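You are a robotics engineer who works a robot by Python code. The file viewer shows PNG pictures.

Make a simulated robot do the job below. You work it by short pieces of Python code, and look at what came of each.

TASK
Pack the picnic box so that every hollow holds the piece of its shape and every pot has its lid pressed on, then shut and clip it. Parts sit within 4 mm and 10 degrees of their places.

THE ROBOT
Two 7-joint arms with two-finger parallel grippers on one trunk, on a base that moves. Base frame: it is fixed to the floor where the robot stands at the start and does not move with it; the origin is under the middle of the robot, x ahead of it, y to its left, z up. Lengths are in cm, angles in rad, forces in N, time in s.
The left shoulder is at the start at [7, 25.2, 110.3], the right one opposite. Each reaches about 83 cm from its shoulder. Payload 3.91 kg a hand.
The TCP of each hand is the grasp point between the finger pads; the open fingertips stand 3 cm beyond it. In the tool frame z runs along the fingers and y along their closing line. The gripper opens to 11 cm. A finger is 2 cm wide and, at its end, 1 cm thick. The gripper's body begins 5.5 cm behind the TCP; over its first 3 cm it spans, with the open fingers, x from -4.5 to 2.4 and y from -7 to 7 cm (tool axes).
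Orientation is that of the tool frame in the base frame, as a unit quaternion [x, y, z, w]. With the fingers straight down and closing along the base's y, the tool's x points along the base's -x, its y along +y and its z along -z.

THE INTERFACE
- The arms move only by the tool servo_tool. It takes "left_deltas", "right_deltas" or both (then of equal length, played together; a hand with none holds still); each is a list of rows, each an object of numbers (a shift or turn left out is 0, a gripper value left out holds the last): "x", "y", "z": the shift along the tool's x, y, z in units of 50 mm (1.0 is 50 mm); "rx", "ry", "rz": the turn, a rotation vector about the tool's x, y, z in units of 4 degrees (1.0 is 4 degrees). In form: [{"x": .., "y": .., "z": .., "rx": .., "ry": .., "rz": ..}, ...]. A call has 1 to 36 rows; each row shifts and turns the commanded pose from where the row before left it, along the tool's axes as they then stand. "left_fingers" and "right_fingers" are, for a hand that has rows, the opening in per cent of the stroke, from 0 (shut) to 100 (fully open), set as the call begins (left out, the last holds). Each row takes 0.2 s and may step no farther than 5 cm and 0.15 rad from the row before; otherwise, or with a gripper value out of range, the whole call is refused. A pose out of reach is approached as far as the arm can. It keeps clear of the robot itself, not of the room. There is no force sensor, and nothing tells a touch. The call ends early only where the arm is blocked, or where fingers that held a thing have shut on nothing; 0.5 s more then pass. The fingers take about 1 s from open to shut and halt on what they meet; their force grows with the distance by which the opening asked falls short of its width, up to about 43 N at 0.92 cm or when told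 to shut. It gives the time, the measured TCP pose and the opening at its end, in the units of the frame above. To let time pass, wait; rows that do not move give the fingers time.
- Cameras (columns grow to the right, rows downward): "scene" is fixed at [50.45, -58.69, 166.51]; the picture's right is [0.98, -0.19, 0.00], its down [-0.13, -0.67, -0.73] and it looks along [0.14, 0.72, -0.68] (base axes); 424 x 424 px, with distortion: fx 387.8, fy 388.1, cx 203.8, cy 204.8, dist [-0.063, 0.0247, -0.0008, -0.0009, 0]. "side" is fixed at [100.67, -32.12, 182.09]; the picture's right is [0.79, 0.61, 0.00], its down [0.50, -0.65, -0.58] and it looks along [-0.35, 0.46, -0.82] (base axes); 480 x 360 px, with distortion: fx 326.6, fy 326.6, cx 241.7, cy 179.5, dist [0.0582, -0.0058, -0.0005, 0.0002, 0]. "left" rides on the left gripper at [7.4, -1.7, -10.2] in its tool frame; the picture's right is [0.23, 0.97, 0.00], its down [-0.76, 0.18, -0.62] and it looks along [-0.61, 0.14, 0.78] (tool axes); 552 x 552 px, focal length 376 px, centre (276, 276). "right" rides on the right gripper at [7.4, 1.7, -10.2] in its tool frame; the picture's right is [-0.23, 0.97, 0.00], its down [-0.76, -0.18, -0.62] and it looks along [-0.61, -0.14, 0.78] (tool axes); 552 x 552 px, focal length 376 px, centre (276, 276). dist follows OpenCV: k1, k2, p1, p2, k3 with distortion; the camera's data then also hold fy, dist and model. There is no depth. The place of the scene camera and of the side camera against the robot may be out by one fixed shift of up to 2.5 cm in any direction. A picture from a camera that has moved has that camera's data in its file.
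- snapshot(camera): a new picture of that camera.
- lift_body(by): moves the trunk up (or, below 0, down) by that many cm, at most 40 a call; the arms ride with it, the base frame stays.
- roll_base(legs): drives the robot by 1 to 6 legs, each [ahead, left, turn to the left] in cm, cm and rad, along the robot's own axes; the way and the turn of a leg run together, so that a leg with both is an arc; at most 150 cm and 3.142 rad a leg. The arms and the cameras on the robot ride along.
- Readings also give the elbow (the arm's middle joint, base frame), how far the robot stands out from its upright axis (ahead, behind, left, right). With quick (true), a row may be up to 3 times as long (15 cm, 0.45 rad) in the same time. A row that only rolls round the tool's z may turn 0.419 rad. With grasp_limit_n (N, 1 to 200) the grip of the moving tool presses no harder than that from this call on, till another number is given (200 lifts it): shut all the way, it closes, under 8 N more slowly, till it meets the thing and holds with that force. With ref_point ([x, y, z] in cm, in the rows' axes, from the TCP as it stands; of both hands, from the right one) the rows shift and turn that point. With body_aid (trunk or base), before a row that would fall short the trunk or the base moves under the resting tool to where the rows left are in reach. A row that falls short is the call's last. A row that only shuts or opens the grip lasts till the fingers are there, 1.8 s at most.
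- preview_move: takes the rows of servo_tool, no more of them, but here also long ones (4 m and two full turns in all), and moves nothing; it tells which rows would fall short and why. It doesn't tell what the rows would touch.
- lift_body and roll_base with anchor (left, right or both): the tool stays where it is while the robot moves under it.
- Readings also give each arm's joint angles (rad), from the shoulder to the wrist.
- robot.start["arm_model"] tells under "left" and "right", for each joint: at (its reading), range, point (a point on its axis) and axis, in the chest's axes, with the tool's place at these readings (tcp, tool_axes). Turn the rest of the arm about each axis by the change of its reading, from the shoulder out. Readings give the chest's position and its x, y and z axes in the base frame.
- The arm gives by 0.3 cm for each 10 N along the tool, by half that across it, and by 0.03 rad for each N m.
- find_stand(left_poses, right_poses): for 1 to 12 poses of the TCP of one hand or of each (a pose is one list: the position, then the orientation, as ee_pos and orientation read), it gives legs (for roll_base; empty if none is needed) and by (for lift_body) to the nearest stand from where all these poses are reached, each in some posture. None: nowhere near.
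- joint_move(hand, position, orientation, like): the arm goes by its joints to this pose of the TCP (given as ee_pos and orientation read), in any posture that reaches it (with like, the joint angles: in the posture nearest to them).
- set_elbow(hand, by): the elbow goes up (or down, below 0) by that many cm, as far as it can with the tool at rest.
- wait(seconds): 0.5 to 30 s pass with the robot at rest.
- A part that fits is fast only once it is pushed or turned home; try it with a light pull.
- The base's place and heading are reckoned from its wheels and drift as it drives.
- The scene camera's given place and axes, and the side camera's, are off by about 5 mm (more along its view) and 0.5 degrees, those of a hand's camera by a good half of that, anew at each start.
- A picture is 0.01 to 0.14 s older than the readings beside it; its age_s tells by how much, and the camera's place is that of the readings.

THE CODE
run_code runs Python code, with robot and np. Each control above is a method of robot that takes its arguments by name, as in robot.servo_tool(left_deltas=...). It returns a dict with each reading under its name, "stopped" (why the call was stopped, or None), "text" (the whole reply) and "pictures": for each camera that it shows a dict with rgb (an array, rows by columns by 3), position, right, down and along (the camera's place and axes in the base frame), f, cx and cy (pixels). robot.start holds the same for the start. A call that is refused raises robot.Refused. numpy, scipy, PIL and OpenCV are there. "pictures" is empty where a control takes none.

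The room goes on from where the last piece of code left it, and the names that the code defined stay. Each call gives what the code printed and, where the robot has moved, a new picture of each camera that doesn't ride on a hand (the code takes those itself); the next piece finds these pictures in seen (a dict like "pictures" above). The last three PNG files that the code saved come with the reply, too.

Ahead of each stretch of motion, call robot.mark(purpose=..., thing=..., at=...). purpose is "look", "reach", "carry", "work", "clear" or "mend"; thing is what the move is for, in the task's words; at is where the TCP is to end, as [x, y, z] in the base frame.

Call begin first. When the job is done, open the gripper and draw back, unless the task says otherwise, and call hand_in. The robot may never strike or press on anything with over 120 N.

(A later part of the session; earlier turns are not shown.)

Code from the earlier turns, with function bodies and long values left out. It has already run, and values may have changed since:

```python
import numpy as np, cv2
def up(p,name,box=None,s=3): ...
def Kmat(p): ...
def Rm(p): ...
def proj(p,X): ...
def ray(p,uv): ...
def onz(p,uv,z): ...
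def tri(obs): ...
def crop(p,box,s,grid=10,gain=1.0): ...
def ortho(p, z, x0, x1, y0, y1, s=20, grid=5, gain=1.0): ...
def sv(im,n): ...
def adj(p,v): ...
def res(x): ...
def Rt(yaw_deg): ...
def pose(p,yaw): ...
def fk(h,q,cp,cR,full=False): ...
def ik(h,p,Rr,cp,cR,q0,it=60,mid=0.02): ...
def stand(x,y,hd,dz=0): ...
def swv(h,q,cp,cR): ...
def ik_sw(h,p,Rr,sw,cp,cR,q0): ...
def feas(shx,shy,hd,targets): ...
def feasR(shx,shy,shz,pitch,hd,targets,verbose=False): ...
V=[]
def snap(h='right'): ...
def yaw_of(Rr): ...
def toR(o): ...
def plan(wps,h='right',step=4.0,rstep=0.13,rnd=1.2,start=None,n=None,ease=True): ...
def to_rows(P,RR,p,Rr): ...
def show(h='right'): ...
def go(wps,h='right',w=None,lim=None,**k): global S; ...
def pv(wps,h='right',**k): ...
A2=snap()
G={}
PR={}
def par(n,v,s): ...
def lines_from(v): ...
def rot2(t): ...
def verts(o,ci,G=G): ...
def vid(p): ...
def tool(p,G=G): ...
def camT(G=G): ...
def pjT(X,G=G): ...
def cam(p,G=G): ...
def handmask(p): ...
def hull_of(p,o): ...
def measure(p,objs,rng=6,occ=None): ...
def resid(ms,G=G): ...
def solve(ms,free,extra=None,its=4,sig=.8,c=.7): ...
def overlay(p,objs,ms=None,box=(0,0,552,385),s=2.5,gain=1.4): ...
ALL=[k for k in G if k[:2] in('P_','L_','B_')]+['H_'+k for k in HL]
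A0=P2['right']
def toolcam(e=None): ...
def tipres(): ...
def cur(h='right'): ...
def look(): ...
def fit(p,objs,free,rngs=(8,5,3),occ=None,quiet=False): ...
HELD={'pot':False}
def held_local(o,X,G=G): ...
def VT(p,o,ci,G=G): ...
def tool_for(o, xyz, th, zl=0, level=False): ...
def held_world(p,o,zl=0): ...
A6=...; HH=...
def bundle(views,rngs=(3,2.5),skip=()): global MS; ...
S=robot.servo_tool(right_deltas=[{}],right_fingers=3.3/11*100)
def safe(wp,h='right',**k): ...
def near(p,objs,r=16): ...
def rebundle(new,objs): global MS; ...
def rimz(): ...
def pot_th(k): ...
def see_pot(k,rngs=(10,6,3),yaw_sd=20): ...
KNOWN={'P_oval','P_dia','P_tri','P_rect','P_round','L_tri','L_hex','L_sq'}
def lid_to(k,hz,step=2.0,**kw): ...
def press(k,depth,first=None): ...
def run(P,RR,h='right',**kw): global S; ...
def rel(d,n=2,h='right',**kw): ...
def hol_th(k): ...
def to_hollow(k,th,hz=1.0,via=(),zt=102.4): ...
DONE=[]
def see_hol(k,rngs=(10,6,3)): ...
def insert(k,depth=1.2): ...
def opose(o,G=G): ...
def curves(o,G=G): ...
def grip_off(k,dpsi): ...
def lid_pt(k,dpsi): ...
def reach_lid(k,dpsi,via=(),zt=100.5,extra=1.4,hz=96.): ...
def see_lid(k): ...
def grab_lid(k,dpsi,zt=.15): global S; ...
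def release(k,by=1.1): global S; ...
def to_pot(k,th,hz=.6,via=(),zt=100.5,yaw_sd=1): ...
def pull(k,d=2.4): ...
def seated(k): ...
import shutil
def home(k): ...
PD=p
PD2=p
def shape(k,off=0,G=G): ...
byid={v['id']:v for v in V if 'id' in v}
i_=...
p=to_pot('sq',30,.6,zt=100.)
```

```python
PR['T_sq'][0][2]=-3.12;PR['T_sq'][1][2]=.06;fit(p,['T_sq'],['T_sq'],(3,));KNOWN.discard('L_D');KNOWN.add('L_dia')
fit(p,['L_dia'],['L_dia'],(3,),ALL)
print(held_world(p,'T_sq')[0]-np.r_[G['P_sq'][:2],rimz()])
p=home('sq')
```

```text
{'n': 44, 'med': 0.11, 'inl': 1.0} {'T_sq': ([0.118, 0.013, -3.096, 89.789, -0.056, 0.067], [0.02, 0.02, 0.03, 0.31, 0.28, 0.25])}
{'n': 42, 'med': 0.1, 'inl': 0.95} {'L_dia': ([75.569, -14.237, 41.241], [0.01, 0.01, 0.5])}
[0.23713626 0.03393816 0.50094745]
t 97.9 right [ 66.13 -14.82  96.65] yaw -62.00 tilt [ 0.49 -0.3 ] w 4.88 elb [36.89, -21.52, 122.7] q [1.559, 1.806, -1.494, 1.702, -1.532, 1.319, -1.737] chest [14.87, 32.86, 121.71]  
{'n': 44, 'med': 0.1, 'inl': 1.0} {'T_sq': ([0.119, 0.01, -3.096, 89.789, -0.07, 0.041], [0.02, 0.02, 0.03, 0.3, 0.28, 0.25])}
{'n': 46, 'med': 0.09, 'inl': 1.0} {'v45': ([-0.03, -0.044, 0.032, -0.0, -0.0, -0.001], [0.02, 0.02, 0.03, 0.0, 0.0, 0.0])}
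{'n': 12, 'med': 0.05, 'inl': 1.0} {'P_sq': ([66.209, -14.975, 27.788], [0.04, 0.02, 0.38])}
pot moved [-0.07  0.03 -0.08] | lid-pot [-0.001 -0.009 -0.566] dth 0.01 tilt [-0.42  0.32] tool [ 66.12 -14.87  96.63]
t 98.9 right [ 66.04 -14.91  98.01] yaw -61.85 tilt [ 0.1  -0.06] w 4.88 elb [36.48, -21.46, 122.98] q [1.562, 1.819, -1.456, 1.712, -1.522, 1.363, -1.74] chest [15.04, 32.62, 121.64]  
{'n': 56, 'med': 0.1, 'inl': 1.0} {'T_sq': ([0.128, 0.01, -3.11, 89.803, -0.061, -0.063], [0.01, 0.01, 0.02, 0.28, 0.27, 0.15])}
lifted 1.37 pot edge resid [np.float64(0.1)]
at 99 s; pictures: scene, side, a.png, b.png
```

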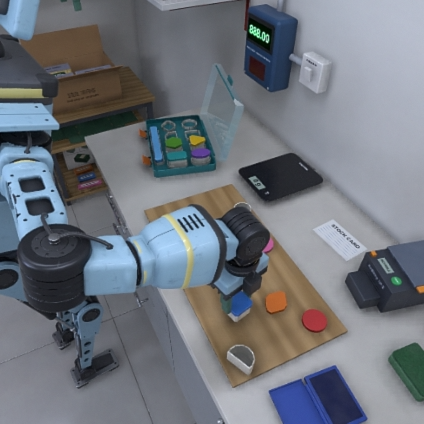

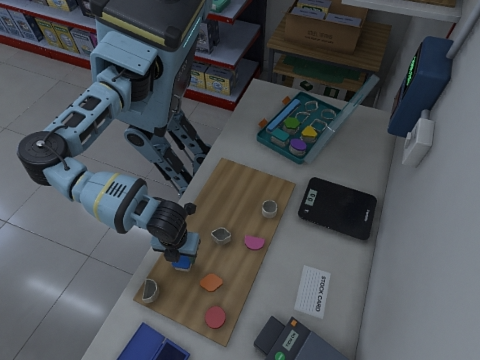

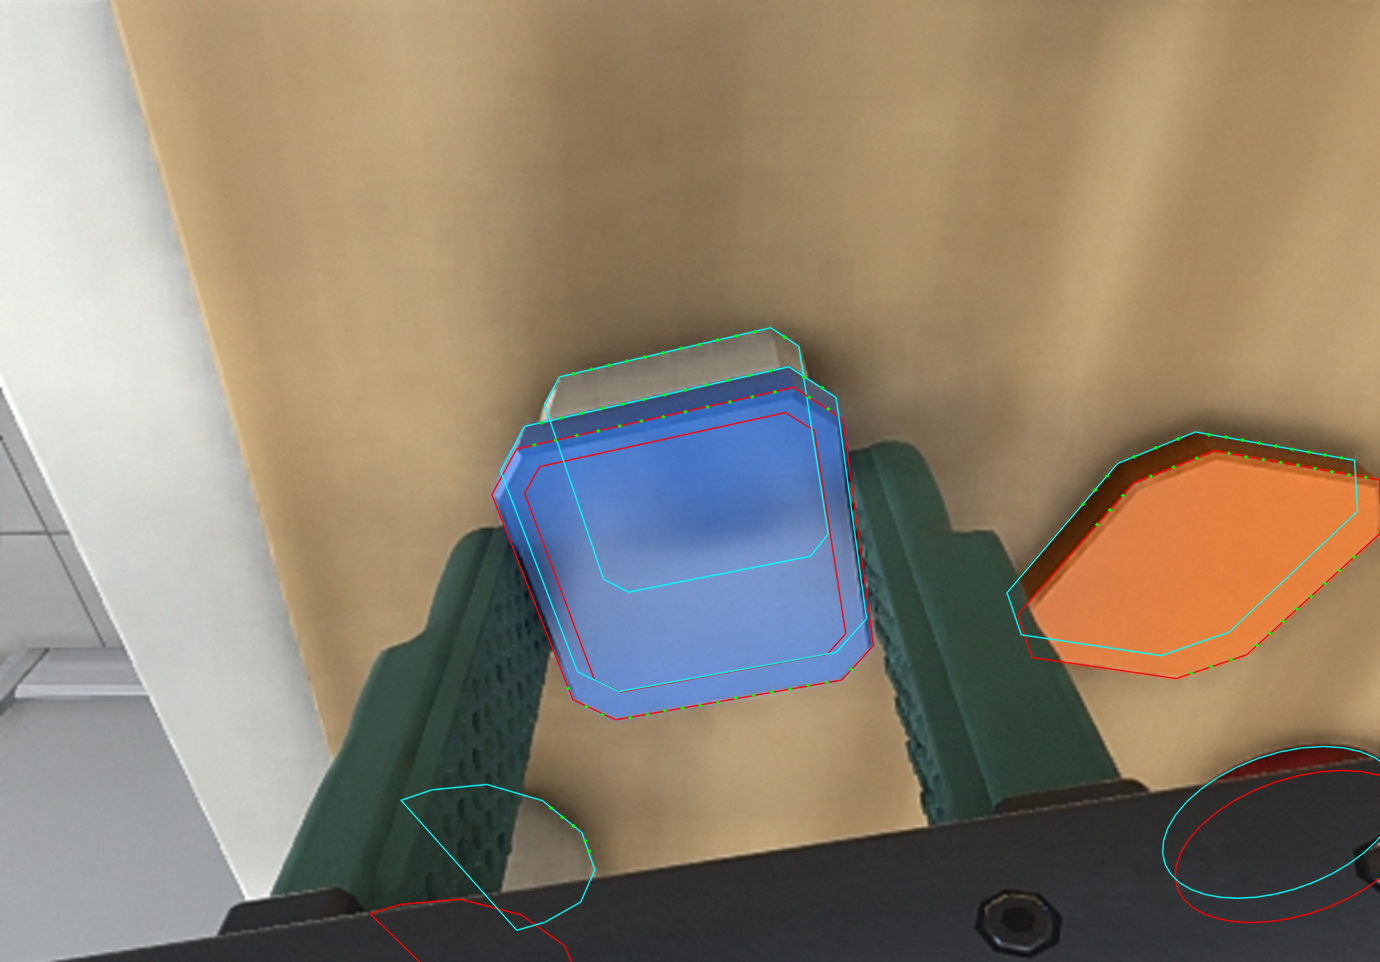

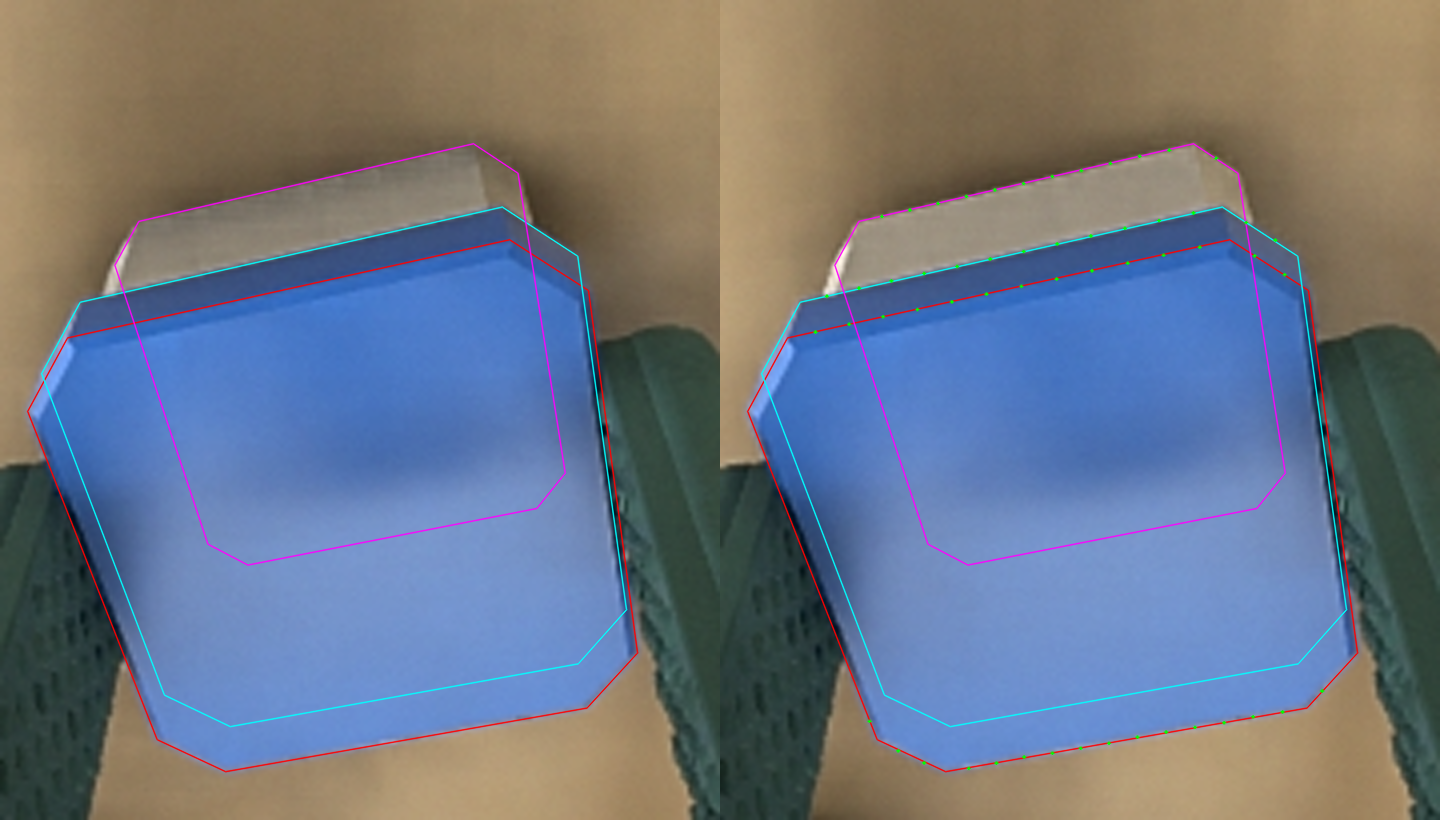

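```python
p=to_hollow('sq',90,1.2,zt=102.5)
```

```text
t 103.5 right [68.87 55.36 99.42] yaw 0.11 tilt [-0.    0.34] w 4.88 elb [55.96, 27.14, 118.13] q [1.782, -0.007, -1.433, 0.817, -1.74, 1.597, -1.901] chest [15.09, 32.59, 121.6]  
{'n': 55, 'med': 0.1, 'inl': 1.0} {'T_sq': ([0.134, 0.01, -3.14, 89.806, -0.011, 0.058], [0.01, 0.02, 0.02, 0.29, 0.27, 0.15])}
{'n': 227, 'med': 0.29, 'inl': 0.86} {'v47': ([-0.064, 0.018, 0.048, -0.002, 0.003, 0.001], [0.01, 0.01, 0.01, 0.0, 0.0, 0.0])}
pot-hollow [ 0.023 -0.044  1.263] dth 0.05 tilt [ 0.2 -0.2] tool [68.79 55.4  99.46]
at 104 s; pictures: scene, side, a.png
```

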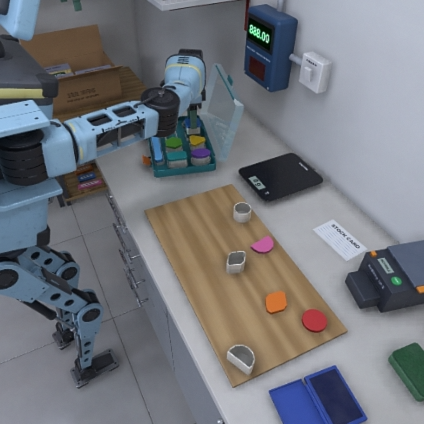

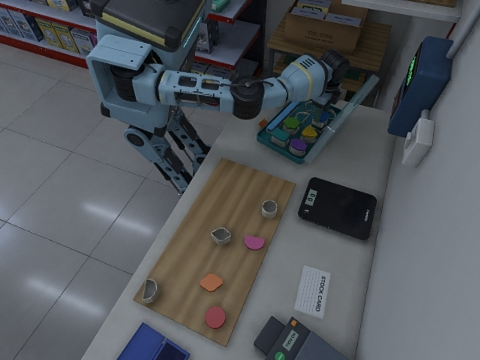

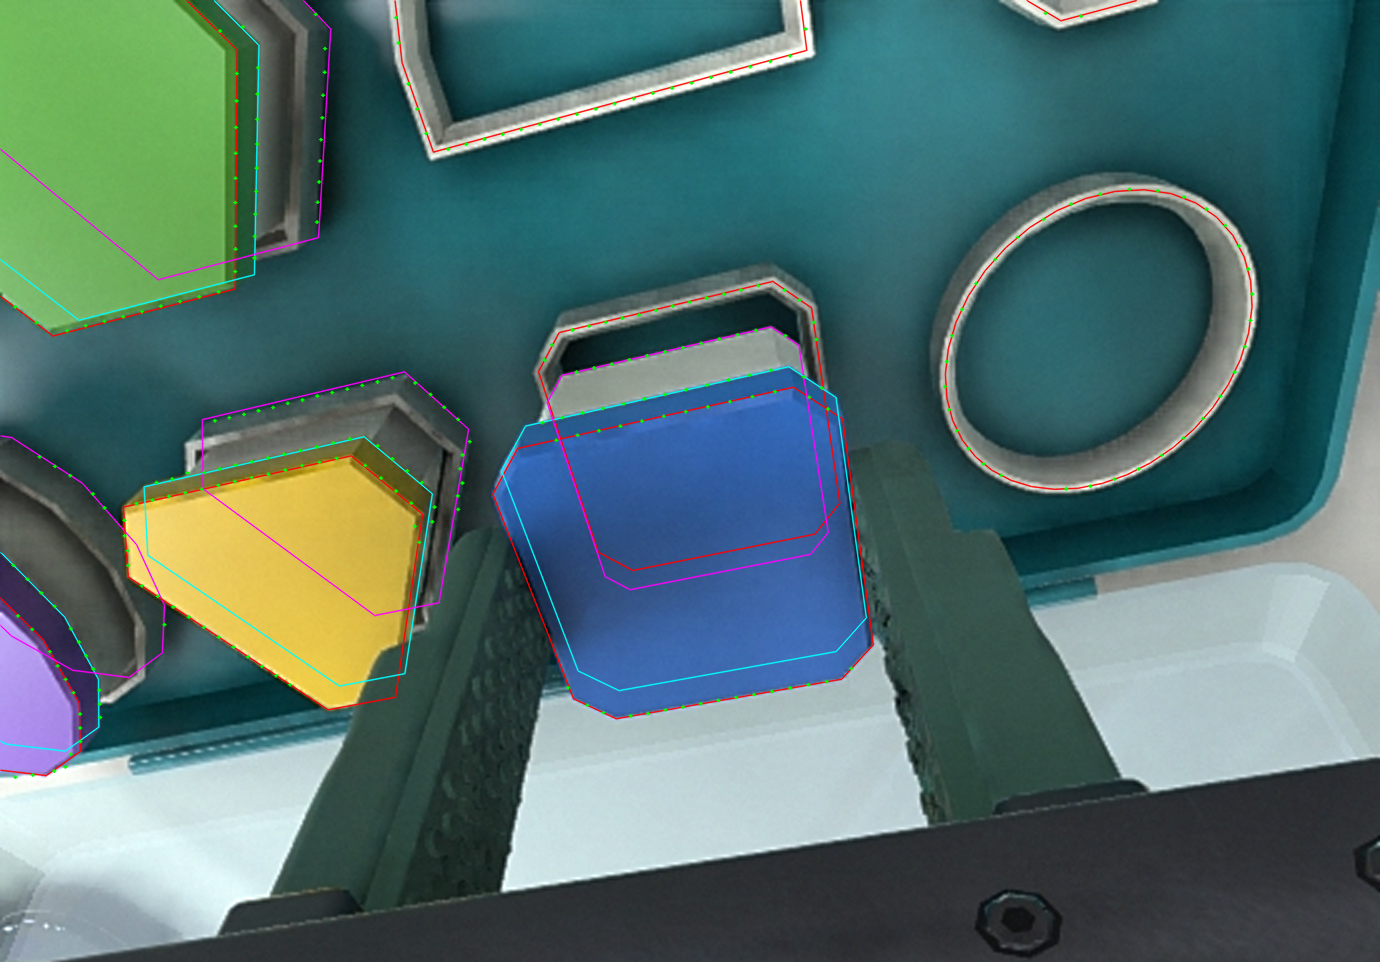

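```python
p=insert('sq');shutil.copy('a.png','c.png')
assert seated('sq')
release('sq',1.0)
xy,psi,w=lid_pt('D',-90)
b0=np.array(S['robot x, y, heading'][:2]);dth=5.4;sh=np.array([4.0,3.05])
pre=b0+rot2(-dth)@(xy-b0-sh);print(xy,psi,w,pre)
p0,Rr=cur();wp=[((p0[0],p0[1],100.9),Rr),((66.5,38,100.9),-35),((*pre,100.5),psi-dth)]
def plan_roll(wp,**k): return plan(wp,rstep=.3,**k)
safe(wp);robot.mark(purpose='reach',thing='half-round lid',at=[*xy,94.0])
go(wp,w=w+1.6,rstep=.14)
S=robot.roll_base(legs=[[4.95,.87,.094]]);print(S['robot x, y, heading'],S['stopped']);show()
p=look();sv(overlay(p,near(p,ALL,25)),'a.png')
```

```text
t 104.8 right [68.7  55.55 97.12] yaw 0.11 tilt [ 0.23 -0.11] w 4.88 elb [55.51, 27.9, 117.05] q [1.749, -0.028, -1.45, 0.773, -1.756, 1.562, -1.92] chest [14.91, 32.57, 121.71]  
{'n': 55, 'med': 0.11, 'inl': 0.98} {'T_sq': ([0.086, 0.006, -3.041, 89.87, -0.015, 0.428], [0.01, 0.02, 0.03, 0.29, 0.27, 0.16])}
{'n': 179, 'med': 0.39, 'inl': 0.87} {'v48': ([0.062, -0.011, -0.013, -0.001, 0.003, 0.001], [0.01, 0.01, 0.01, 0.0, 0.0, 0.0])}
pot-hollow [-0.071  0.07  -0.969] dth 0.17 tilt [0.4  0.19] tool [68.74 55.55 97.13]
t 105.6 right [68.75 55.64 96.77] yaw 0.23 tilt [ 0.23 -0.23] w 5.87 elb [55.58, 27.43, 116.69] q [1.745, -0.026, -1.452, 0.778, -1.758, 1.559, -1.918] chest [15.08, 32.57, 121.72]  
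[78.03498129  2.21029388] -155.2213678277621 3.998990028806711 [70.70132445 -6.3703163 ]
t 110.6 right [ 70.4   -6.58 100.62] yaw -161.00 tilt [0.21 0.15] w 5.61 elb [42.0, -19.45, 121.78] q [1.464, 1.63, -1.215, 1.717, -1.555, 1.497, 0.187] chest [15.09, 32.58, 121.72]  
[17.17, 34.61, 0.521] None
t 112.1 right [ 77.68   1.83 100.67] yaw -155.63 tilt [-0.22 -0.05] w 5.61 elb [51.3, -13.12, 121.7] q [1.464, 1.623, -1.213, 1.71, -1.559, 1.51, 0.188] chest [18.88, 35.73, 121.69]
at 112 s; pictures: scene, side, c.png, a.png
```

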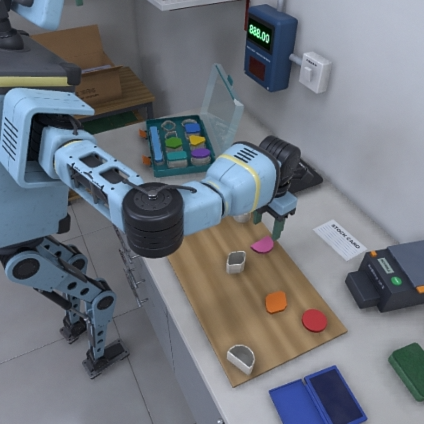

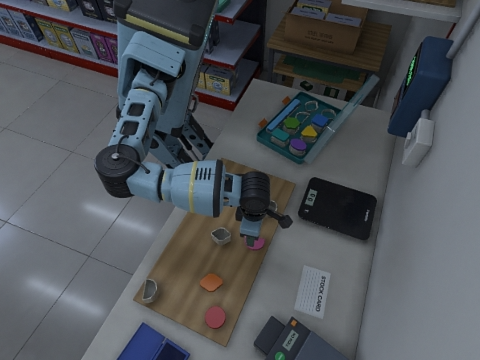

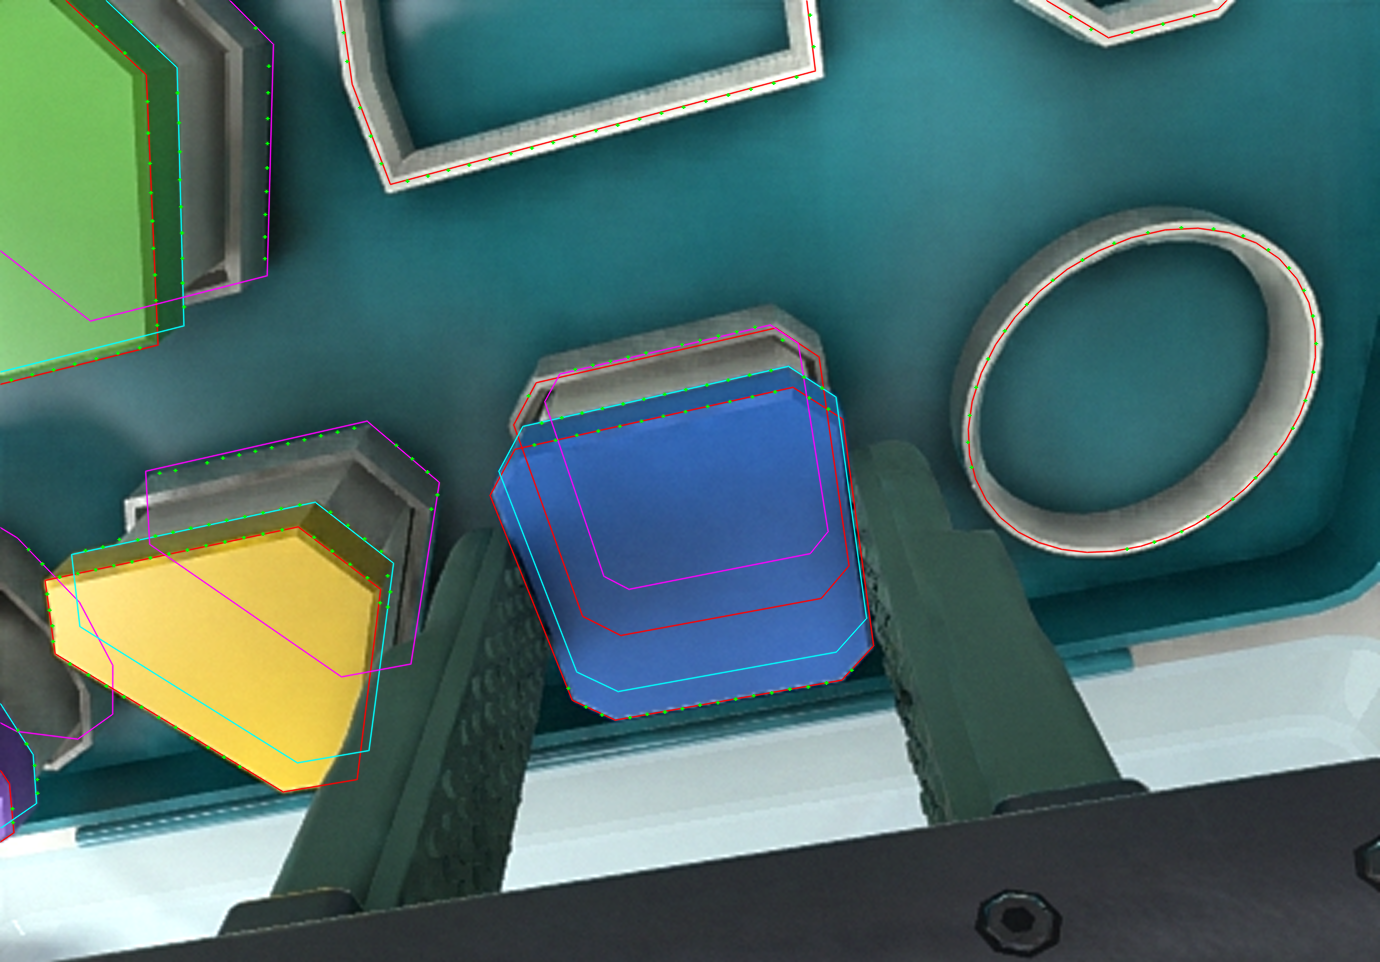

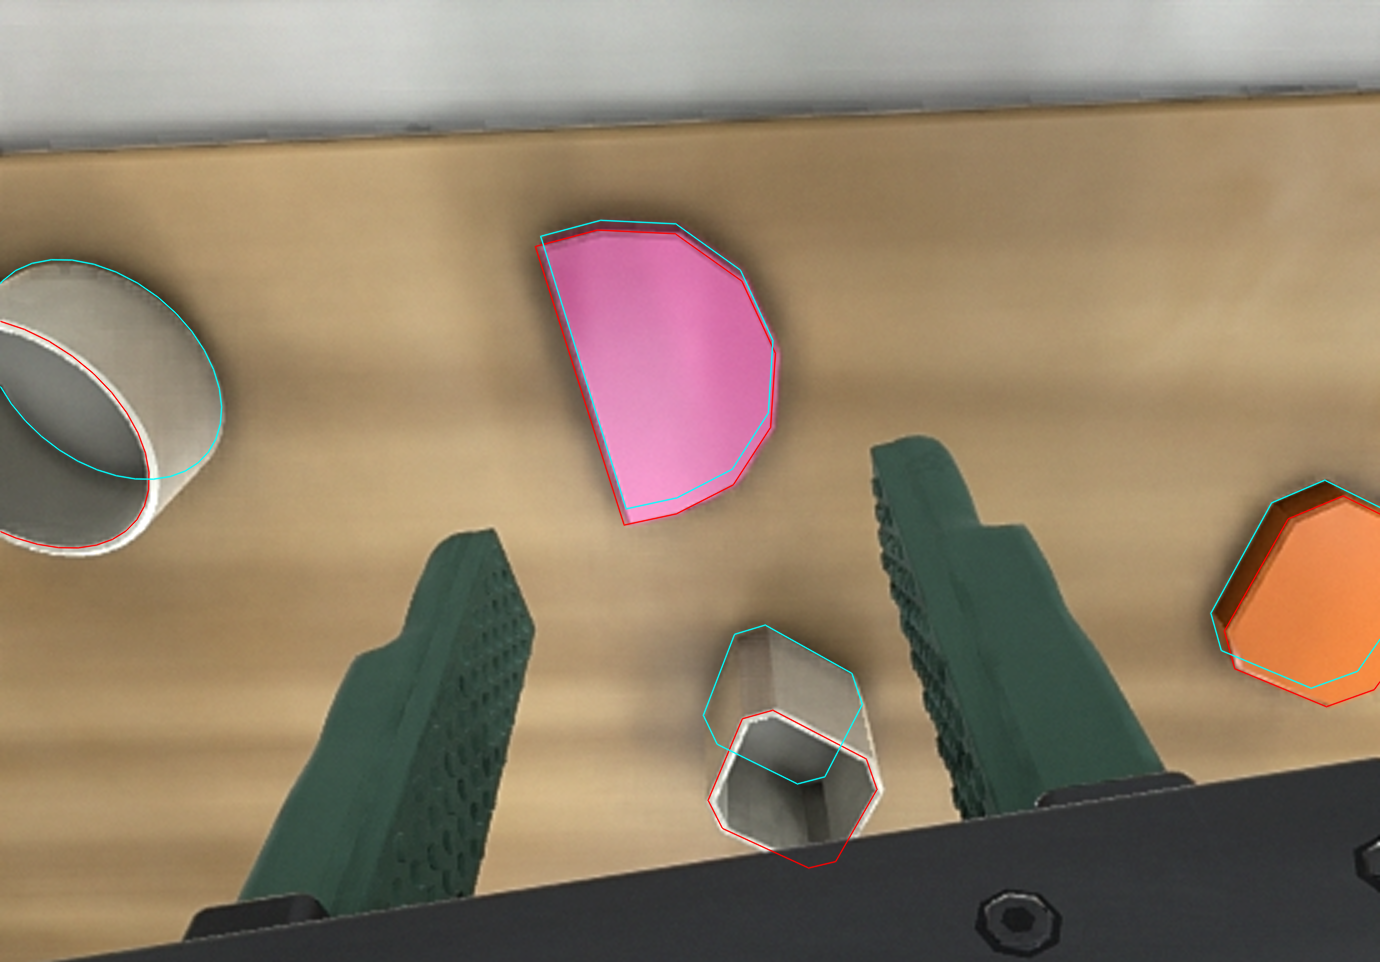

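```python
p=see_lid('D')
def grab_lid(k,dpsi,zt=.15,step=1.5):
    global S
    xy,psi,w=lid_pt(k,dpsi);zz=G['z'][0]+3+zt;p0=cur()[0]
    go(([((*xy,zz+2.5),psi)] if p0[2]>zz+4 else [])+[((*xy,zz),psi)],step=step,rnd=.5)
    p=see_lid(k);d=lid_pt(k,dpsi)[0]-tool(p)[0][:2];assert np.linalg.norm(d)<.4,d
    S=robot.servo_tool(right_deltas=[{}],right_fingers=0,grasp_limit_n=40);show()
    if 'L_'+k in ALL:ALL.remove('L_'+k)
    o='T_'+k;HELD.update(pot=False,o=o);p=look();c=grip_off(k,dpsi)[0];par(o,[0,-c,-3-zt,-dpsi,0,0],1)
    m=fit(p,[x for x in near(p,ALL) if x in KNOWN],[p['id']],(6,4,3),ALL+[o])
    par(o,[0,-c,G['z'][0]-tool(p)[0][2],-dpsi,0,0],[.5,.3,.05,8 if k!='round' else .01,.3,.3]);m+=fit(p,[o],[o],(8,5,3))
    print('expected width %.2f'%w,'tool',tool(p)[0],held_world(p,o));sv(overlay(p,near(p,ALL)+[o],m),'b.png')
    assert abs(S['right_grip_width']-w+.1)<.25;return p
p=grab_lid('D',-90,step=2.5)
```

```text
{'n': 74, 'med': 0.2, 'inl': 0.99} {'v50': ([0.037, 0.086, -0.026, -0.001, -0.001, -0.001], [0.02, 0.02, 0.02, 0.0, 0.0, 0.0])}
{'n': 38, 'med': 0.35, 'inl': 0.97} {'L_D': ([78.151, 2.18, -64.702], [0.01, 0.01, 0.37])}
lid moved [ 0.11 -0.02  0.52] tool [ 77.69   1.93 100.6 ]
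t 113.3 right [78.31  2.13 93.98] yaw -154.82 tilt [-0.06 -0.25] w 5.61 elb [52.12, -12.61, 120.6] q [1.358, 1.574, -1.286, 1.662, -1.592, 1.333, 0.173] chest [18.96, 35.82, 121.67]  
{'n': 8, 'med': 0.13, 'inl': 1.0} {'v51': ([0.034, 0.105, 0.037, 0.001, 0.0, -0.001], [0.04, 0.03, 0.05, 0.0, 0.0, 0.0])}
{'n': 55, 'med': 0.21, 'inl': 0.96} {'L_D': ([78.172, 2.153, -64.399], [0.01, 0.01, 0.25])}
lid moved [ 0.02 -0.03  0.3 ] tool [78.29  2.18 93.99]
t 114.2 right [78.2   2.17 94.01] yaw -154.82 tilt [-0.06 -0.25] w 3.89 elb [52.1, -12.33, 120.44] q [1.358, 1.576, -1.286, 1.665, -1.593, 1.332, 0.175] chest [18.96, 35.83, 121.67]  
{'n': 8, 'med': 0.19, 'inl': 1.0} {'v52': ([0.089, 0.05, -0.038, -0.0, -0.0, -0.001], [0.04, 0.03, 0.05, 0.0, 0.0, 0.0])}
{'n': 41, 'med': 0.19, 'inl': 0.95} {'T_D': ([0.041, 0.057, -3.124, 90.576, 0.035, -0.001], [0.02, 0.01, 0.03, 0.3, 0.28, 0.26])}
expected width 4.00 tool [78.18121237  2.18929542 93.97218006] (array([78.16041769,  2.10701171, 90.84845105]), np.float64(-64.29578203776403), array([0.13015009, 0.26986291]))
at 114 s; pictures: scene, side, a.png, b.png
```

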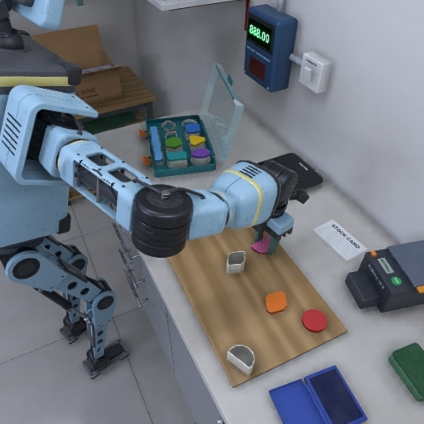

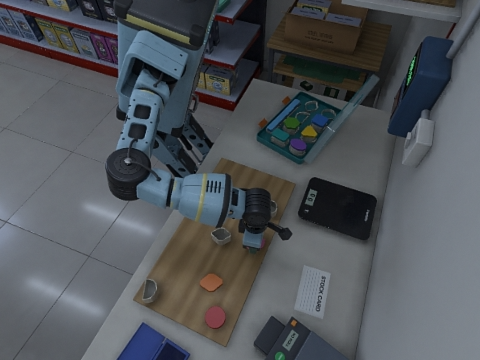

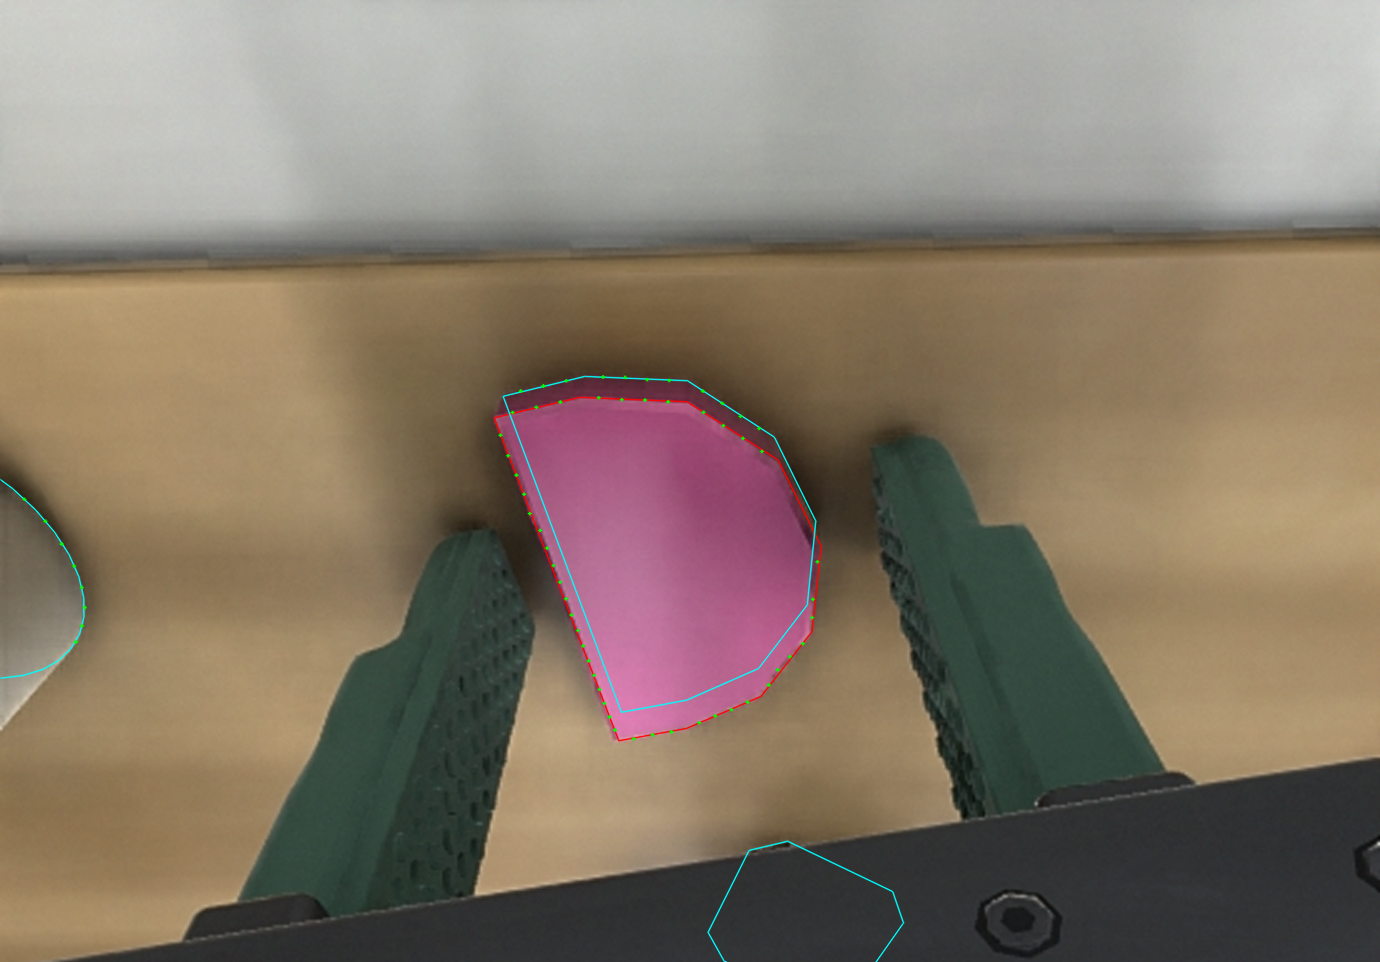

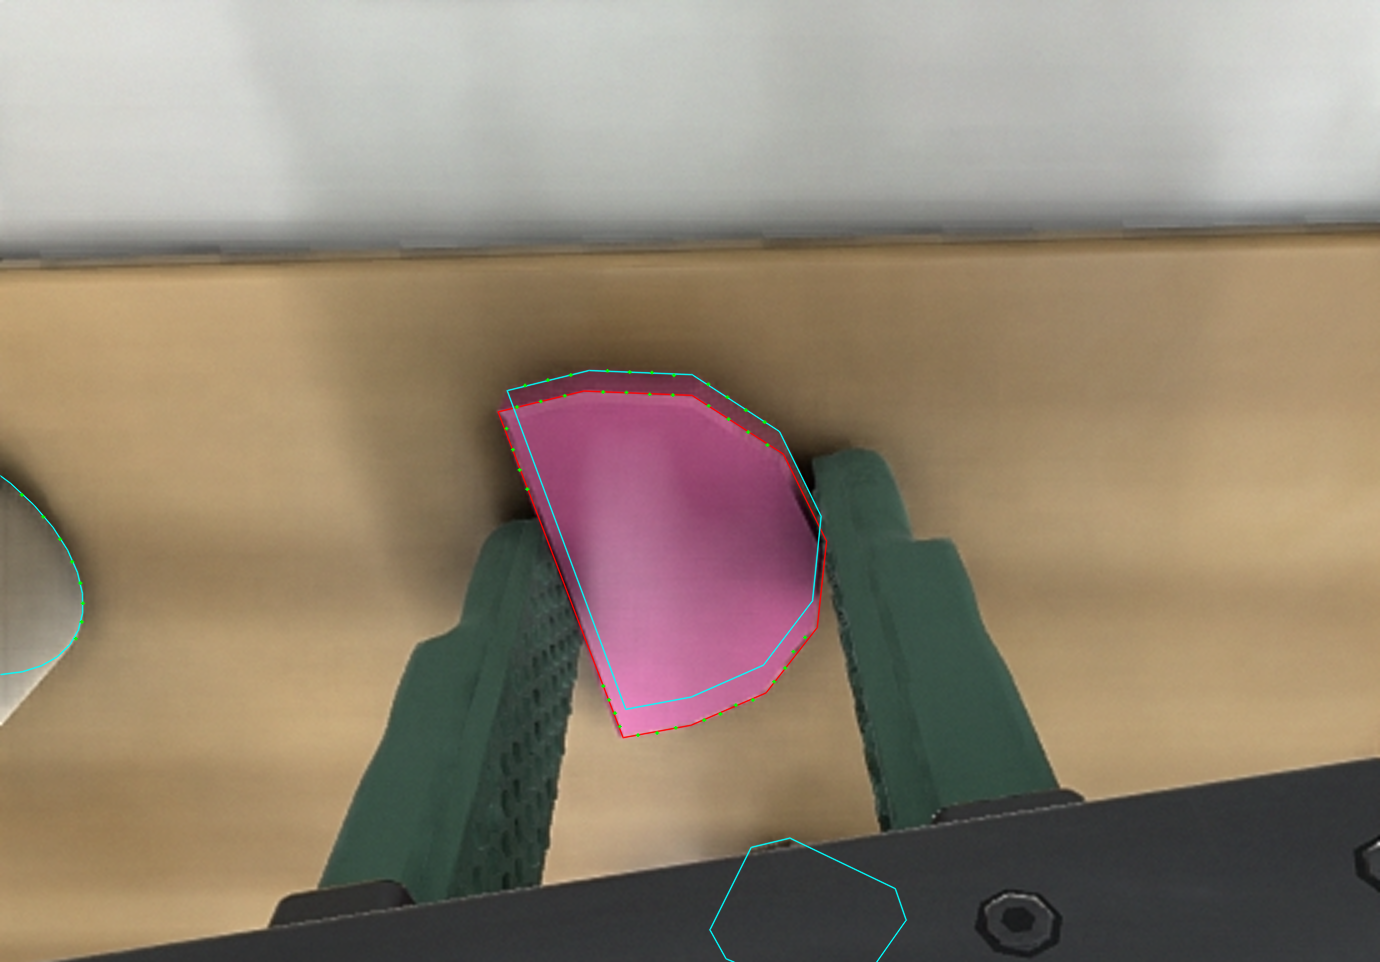

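```python
pv([((78.2,2.2,100),-155),((64.7,-25.8,100),-52),((64.7,-25.8,96.5),-52),((64.7,-25.8,102.5),-52),((61.2,55.4,102.5),89.3),((61.2,55.4,97),89.3)],step=9,rstep=.35,rnd=0,ease=False)
p=to_pot('D',38.4,.7,zt=100.)
```

```text
every row is in reach
t 118.0 right [ 64.97 -25.96  97.68] yaw -52.21 tilt [0.1  0.21] w 3.89 elb [36.47, -17.99, 125.75] q [1.55, 2.107, -1.627, 1.445, -1.346, 1.253, -2.41] chest [18.96, 35.81, 121.72]  
{'n': 41, 'med': 0.15, 'inl': 0.98} {'T_D': ([0.027, 0.038, -3.098, 90.063, 0.011, 0.067], [0.02, 0.01, 0.03, 0.28, 0.28, 0.26])}
nothing measured
{'n': 11, 'med': 0.08, 'inl': 1.0} {'P_D': ([64.738, -25.784, 38.359], [0.02, 0.02, 0.88])}
pot moved [0.01 0.04 0.  ] | lid-pot [ 0.223 -0.185  0.518] dth -0.50 tilt [-0.13 -0.24] tool [ 64.91 -25.98  97.72]
at 118 s; pictures: scene, side, a.png
```

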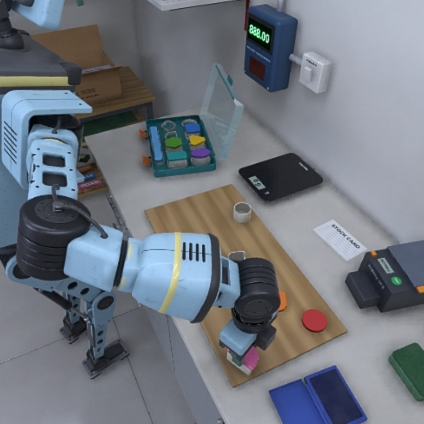

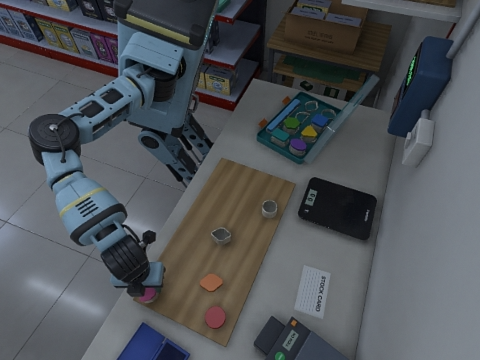

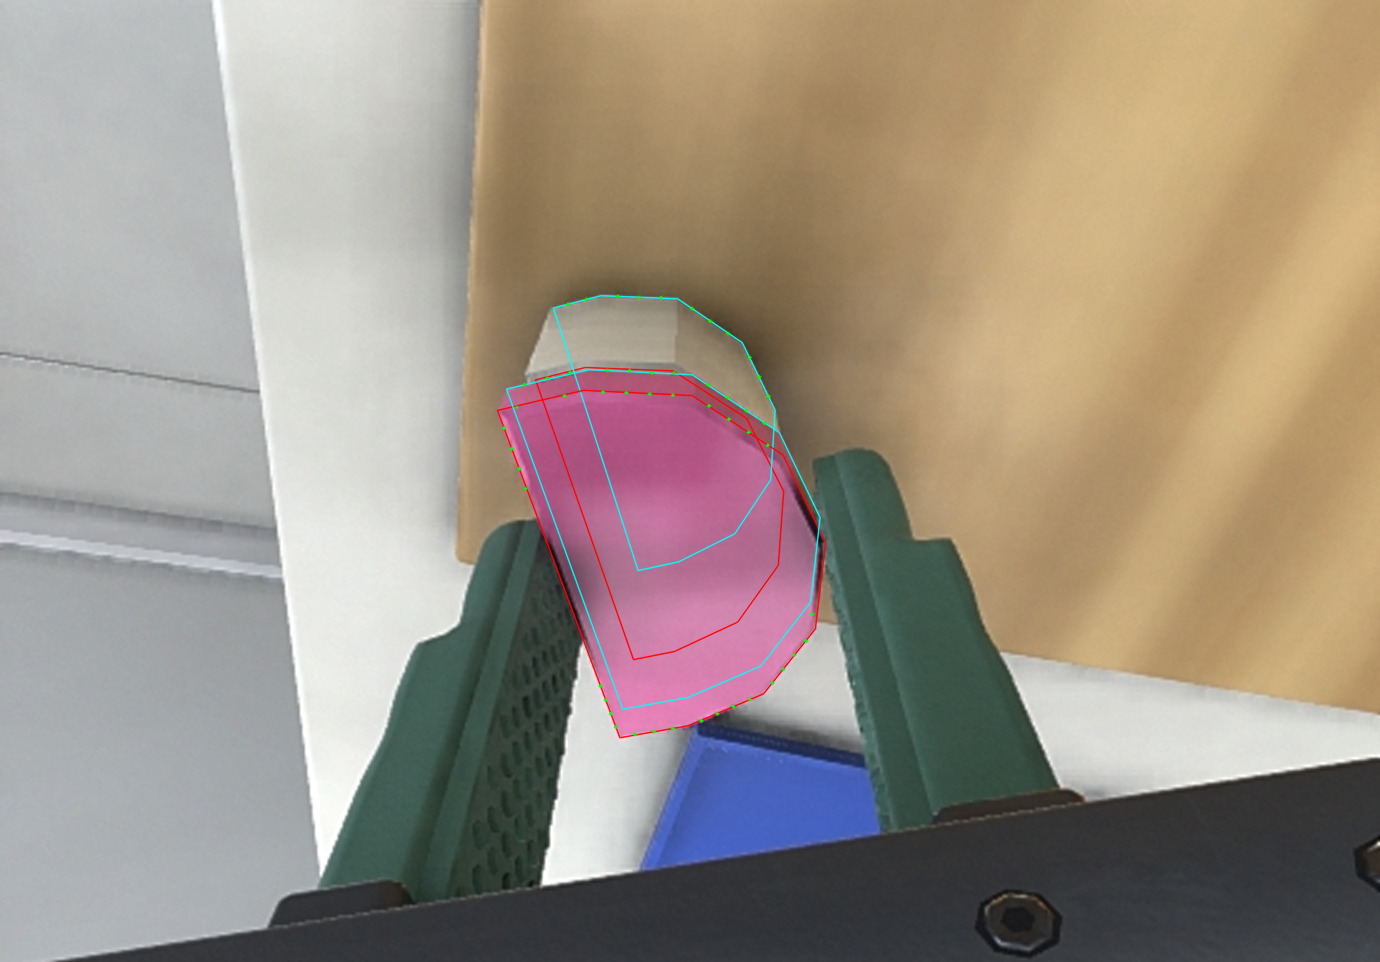

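```python
p=home('D')
```

```text
t 120.1 right [ 64.53 -25.62  96.68] yaw -51.69 tilt [ 0.36 -0.3 ] w 3.89 elb [36.6, -18.19, 125.5] q [1.546, 2.101, -1.66, 1.454, -1.349, 1.213, -2.412] chest [18.82, 35.94, 121.73]  
{'n': 41, 'med': 0.16, 'inl': 0.98} {'T_D': ([0.041, 0.031, -3.127, 90.161, -0.017, 0.147], [0.02, 0.01, 0.03, 0.28, 0.28, 0.26])}
nothing measured
{'n': 9, 'med': 0.03, 'inl': 1.0} {'P_D': ([64.607, -25.722, 38.359], [0.03, 0.01, 0.48])}
pot moved [-0.13  0.06  0.  ] | lid-pot [ 0.01  -0.02  -0.592] dth 0.06 tilt [-0.24  0.14] tool [ 64.55 -25.72  96.64]
t 121.0 right [ 64.66 -25.68  98.1 ] yaw -51.34 tilt [0. 0.] w 3.89 elb [36.02, -17.99, 125.69] q [1.552, 2.117, -1.614, 1.466, -1.356, 1.267, -2.41] chest [19.01, 35.87, 121.72]  
nothing measured
{'n': 51, 'med': 0.1, 'inl': 0.98} {'T_D': ([0.045, 0.035, -3.119, 90.145, -0.01, 0.039], [0.01, 0.01, 0.03, 0.28, 0.23, 0.19])}
lifted 1.47 pot edge resid [np.float64(0.08)]
at 121 s; pictures: scene, side, a.png, b.png
```

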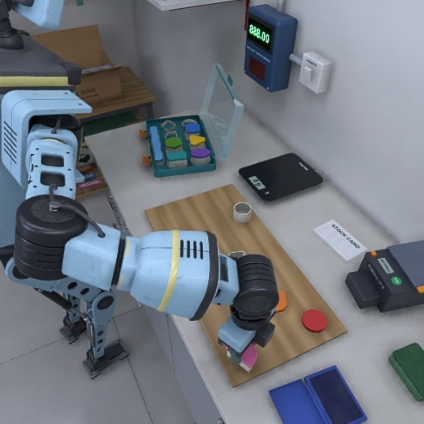

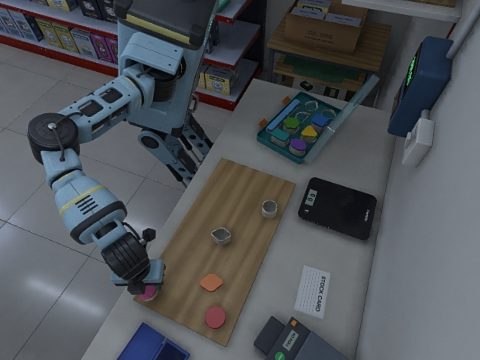

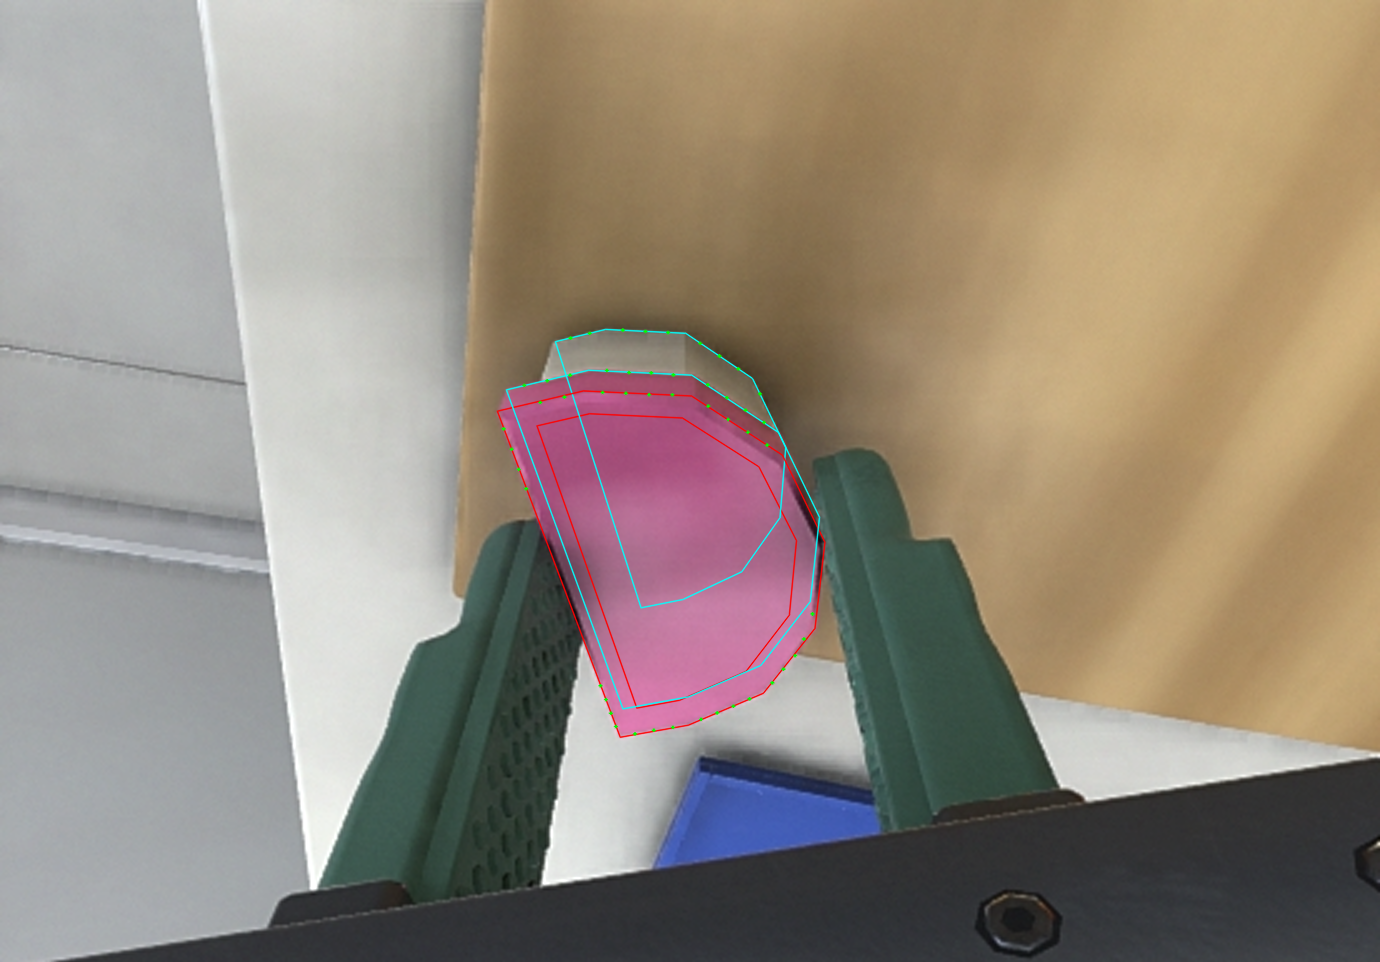

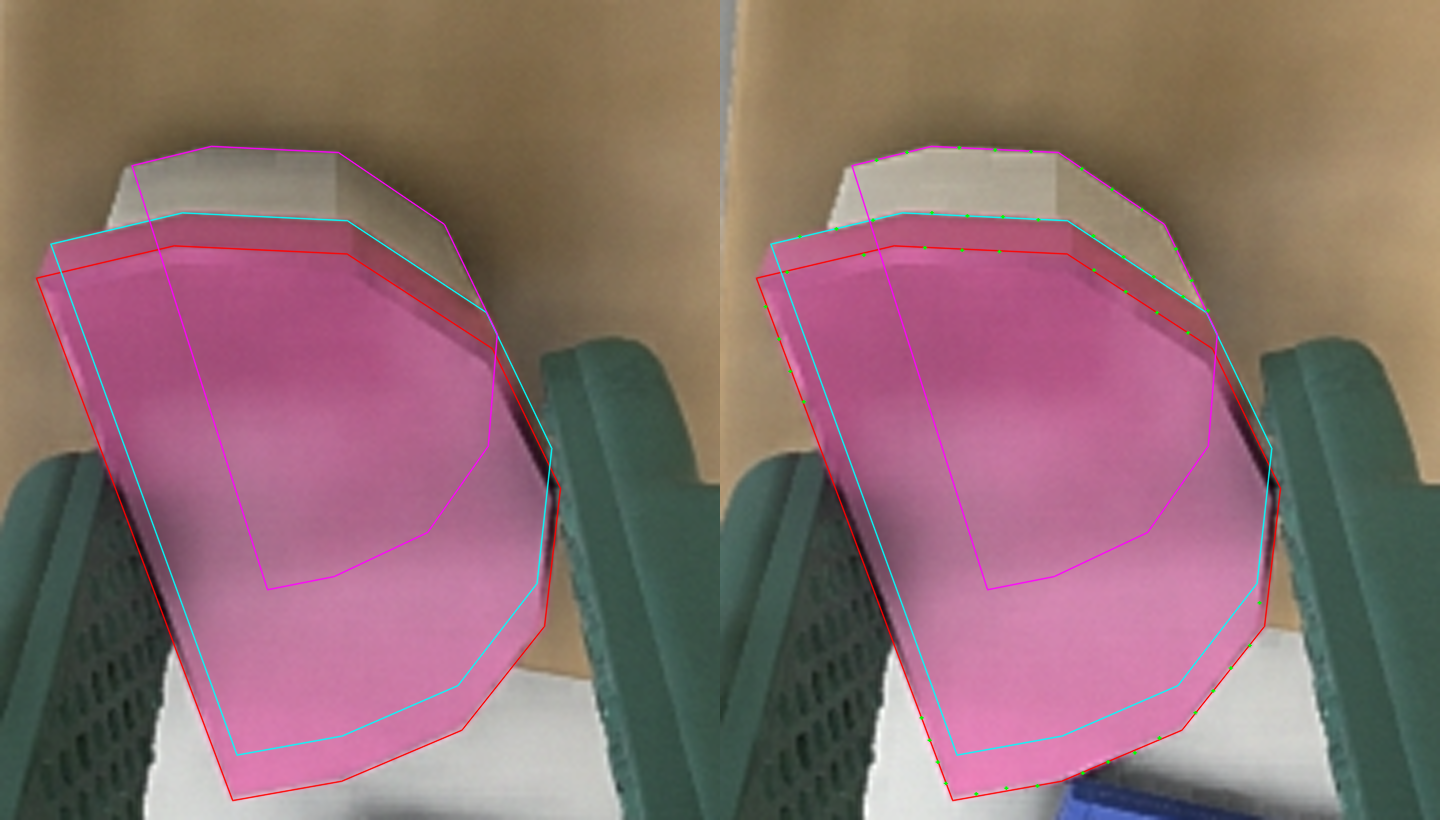

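```python
def see_hol(k,rngs=(10,6,3)):
    o='T_'+k;p=look();m=fit(p,[o],[o],(6,3));PR['box']=(G['box'].copy(),np.array([.1,.1,.15]));m+=fit(p,HH+DONE,[p['id'],'box'],rngs,ALL+DONE+[o])
    X,th,tl=held_world(p,o,-G['hang'][0]);print('pot-hollow',np.round(X-np.r_[opose('H_'+k)[:2],G['z'][4]],3),'dth %.2f'%((th-hol_th(k)+180)%360-180),'tilt',np.round(tl,2),'tool',np.round(tool(p)[0],2))
    sv(overlay(p,HH+DONE+[o],m,gain=1.7),'a.png');return p
p=to_hollow('D',180,1.3,zt=102.5,via=[((66,15,102.5),15)])
```

```text
t 126.3 right [61.3  55.36 99.34] yaw 89.35 tilt [0.08 0.24] w 3.89 elb [65.11, 24.81, 115.92] q [1.71, 0.311, -1.417, 1.588, -1.74, 1.669, -2.925] chest [19.05, 35.94, 121.6]  
{'n': 52, 'med': 0.2, 'inl': 0.98} {'T_D': ([0.034, 0.037, -3.087, 90.08, -0.005, 0.08], [0.01, 0.01, 0.03, 0.28, 0.23, 0.19])}
{'n': 184, 'med': 0.19, 'inl': 0.85} {'v56': ([0.025, 0.005, -0.044, -0.001, 0.002, 0.001], [0.05, 0.05, 0.02, 0.0, 0.0, 0.0]), 'box': ([65.016, 51.773, -0.207], [0.05, 0.05, 0.09])}
pot-hollow [ 0.2   -0.014  1.071] dth -0.20 tilt [ 0.07 -0.04] tool [61.38 55.41 99.22]
at 126 s; pictures: scene, side, a.png
```

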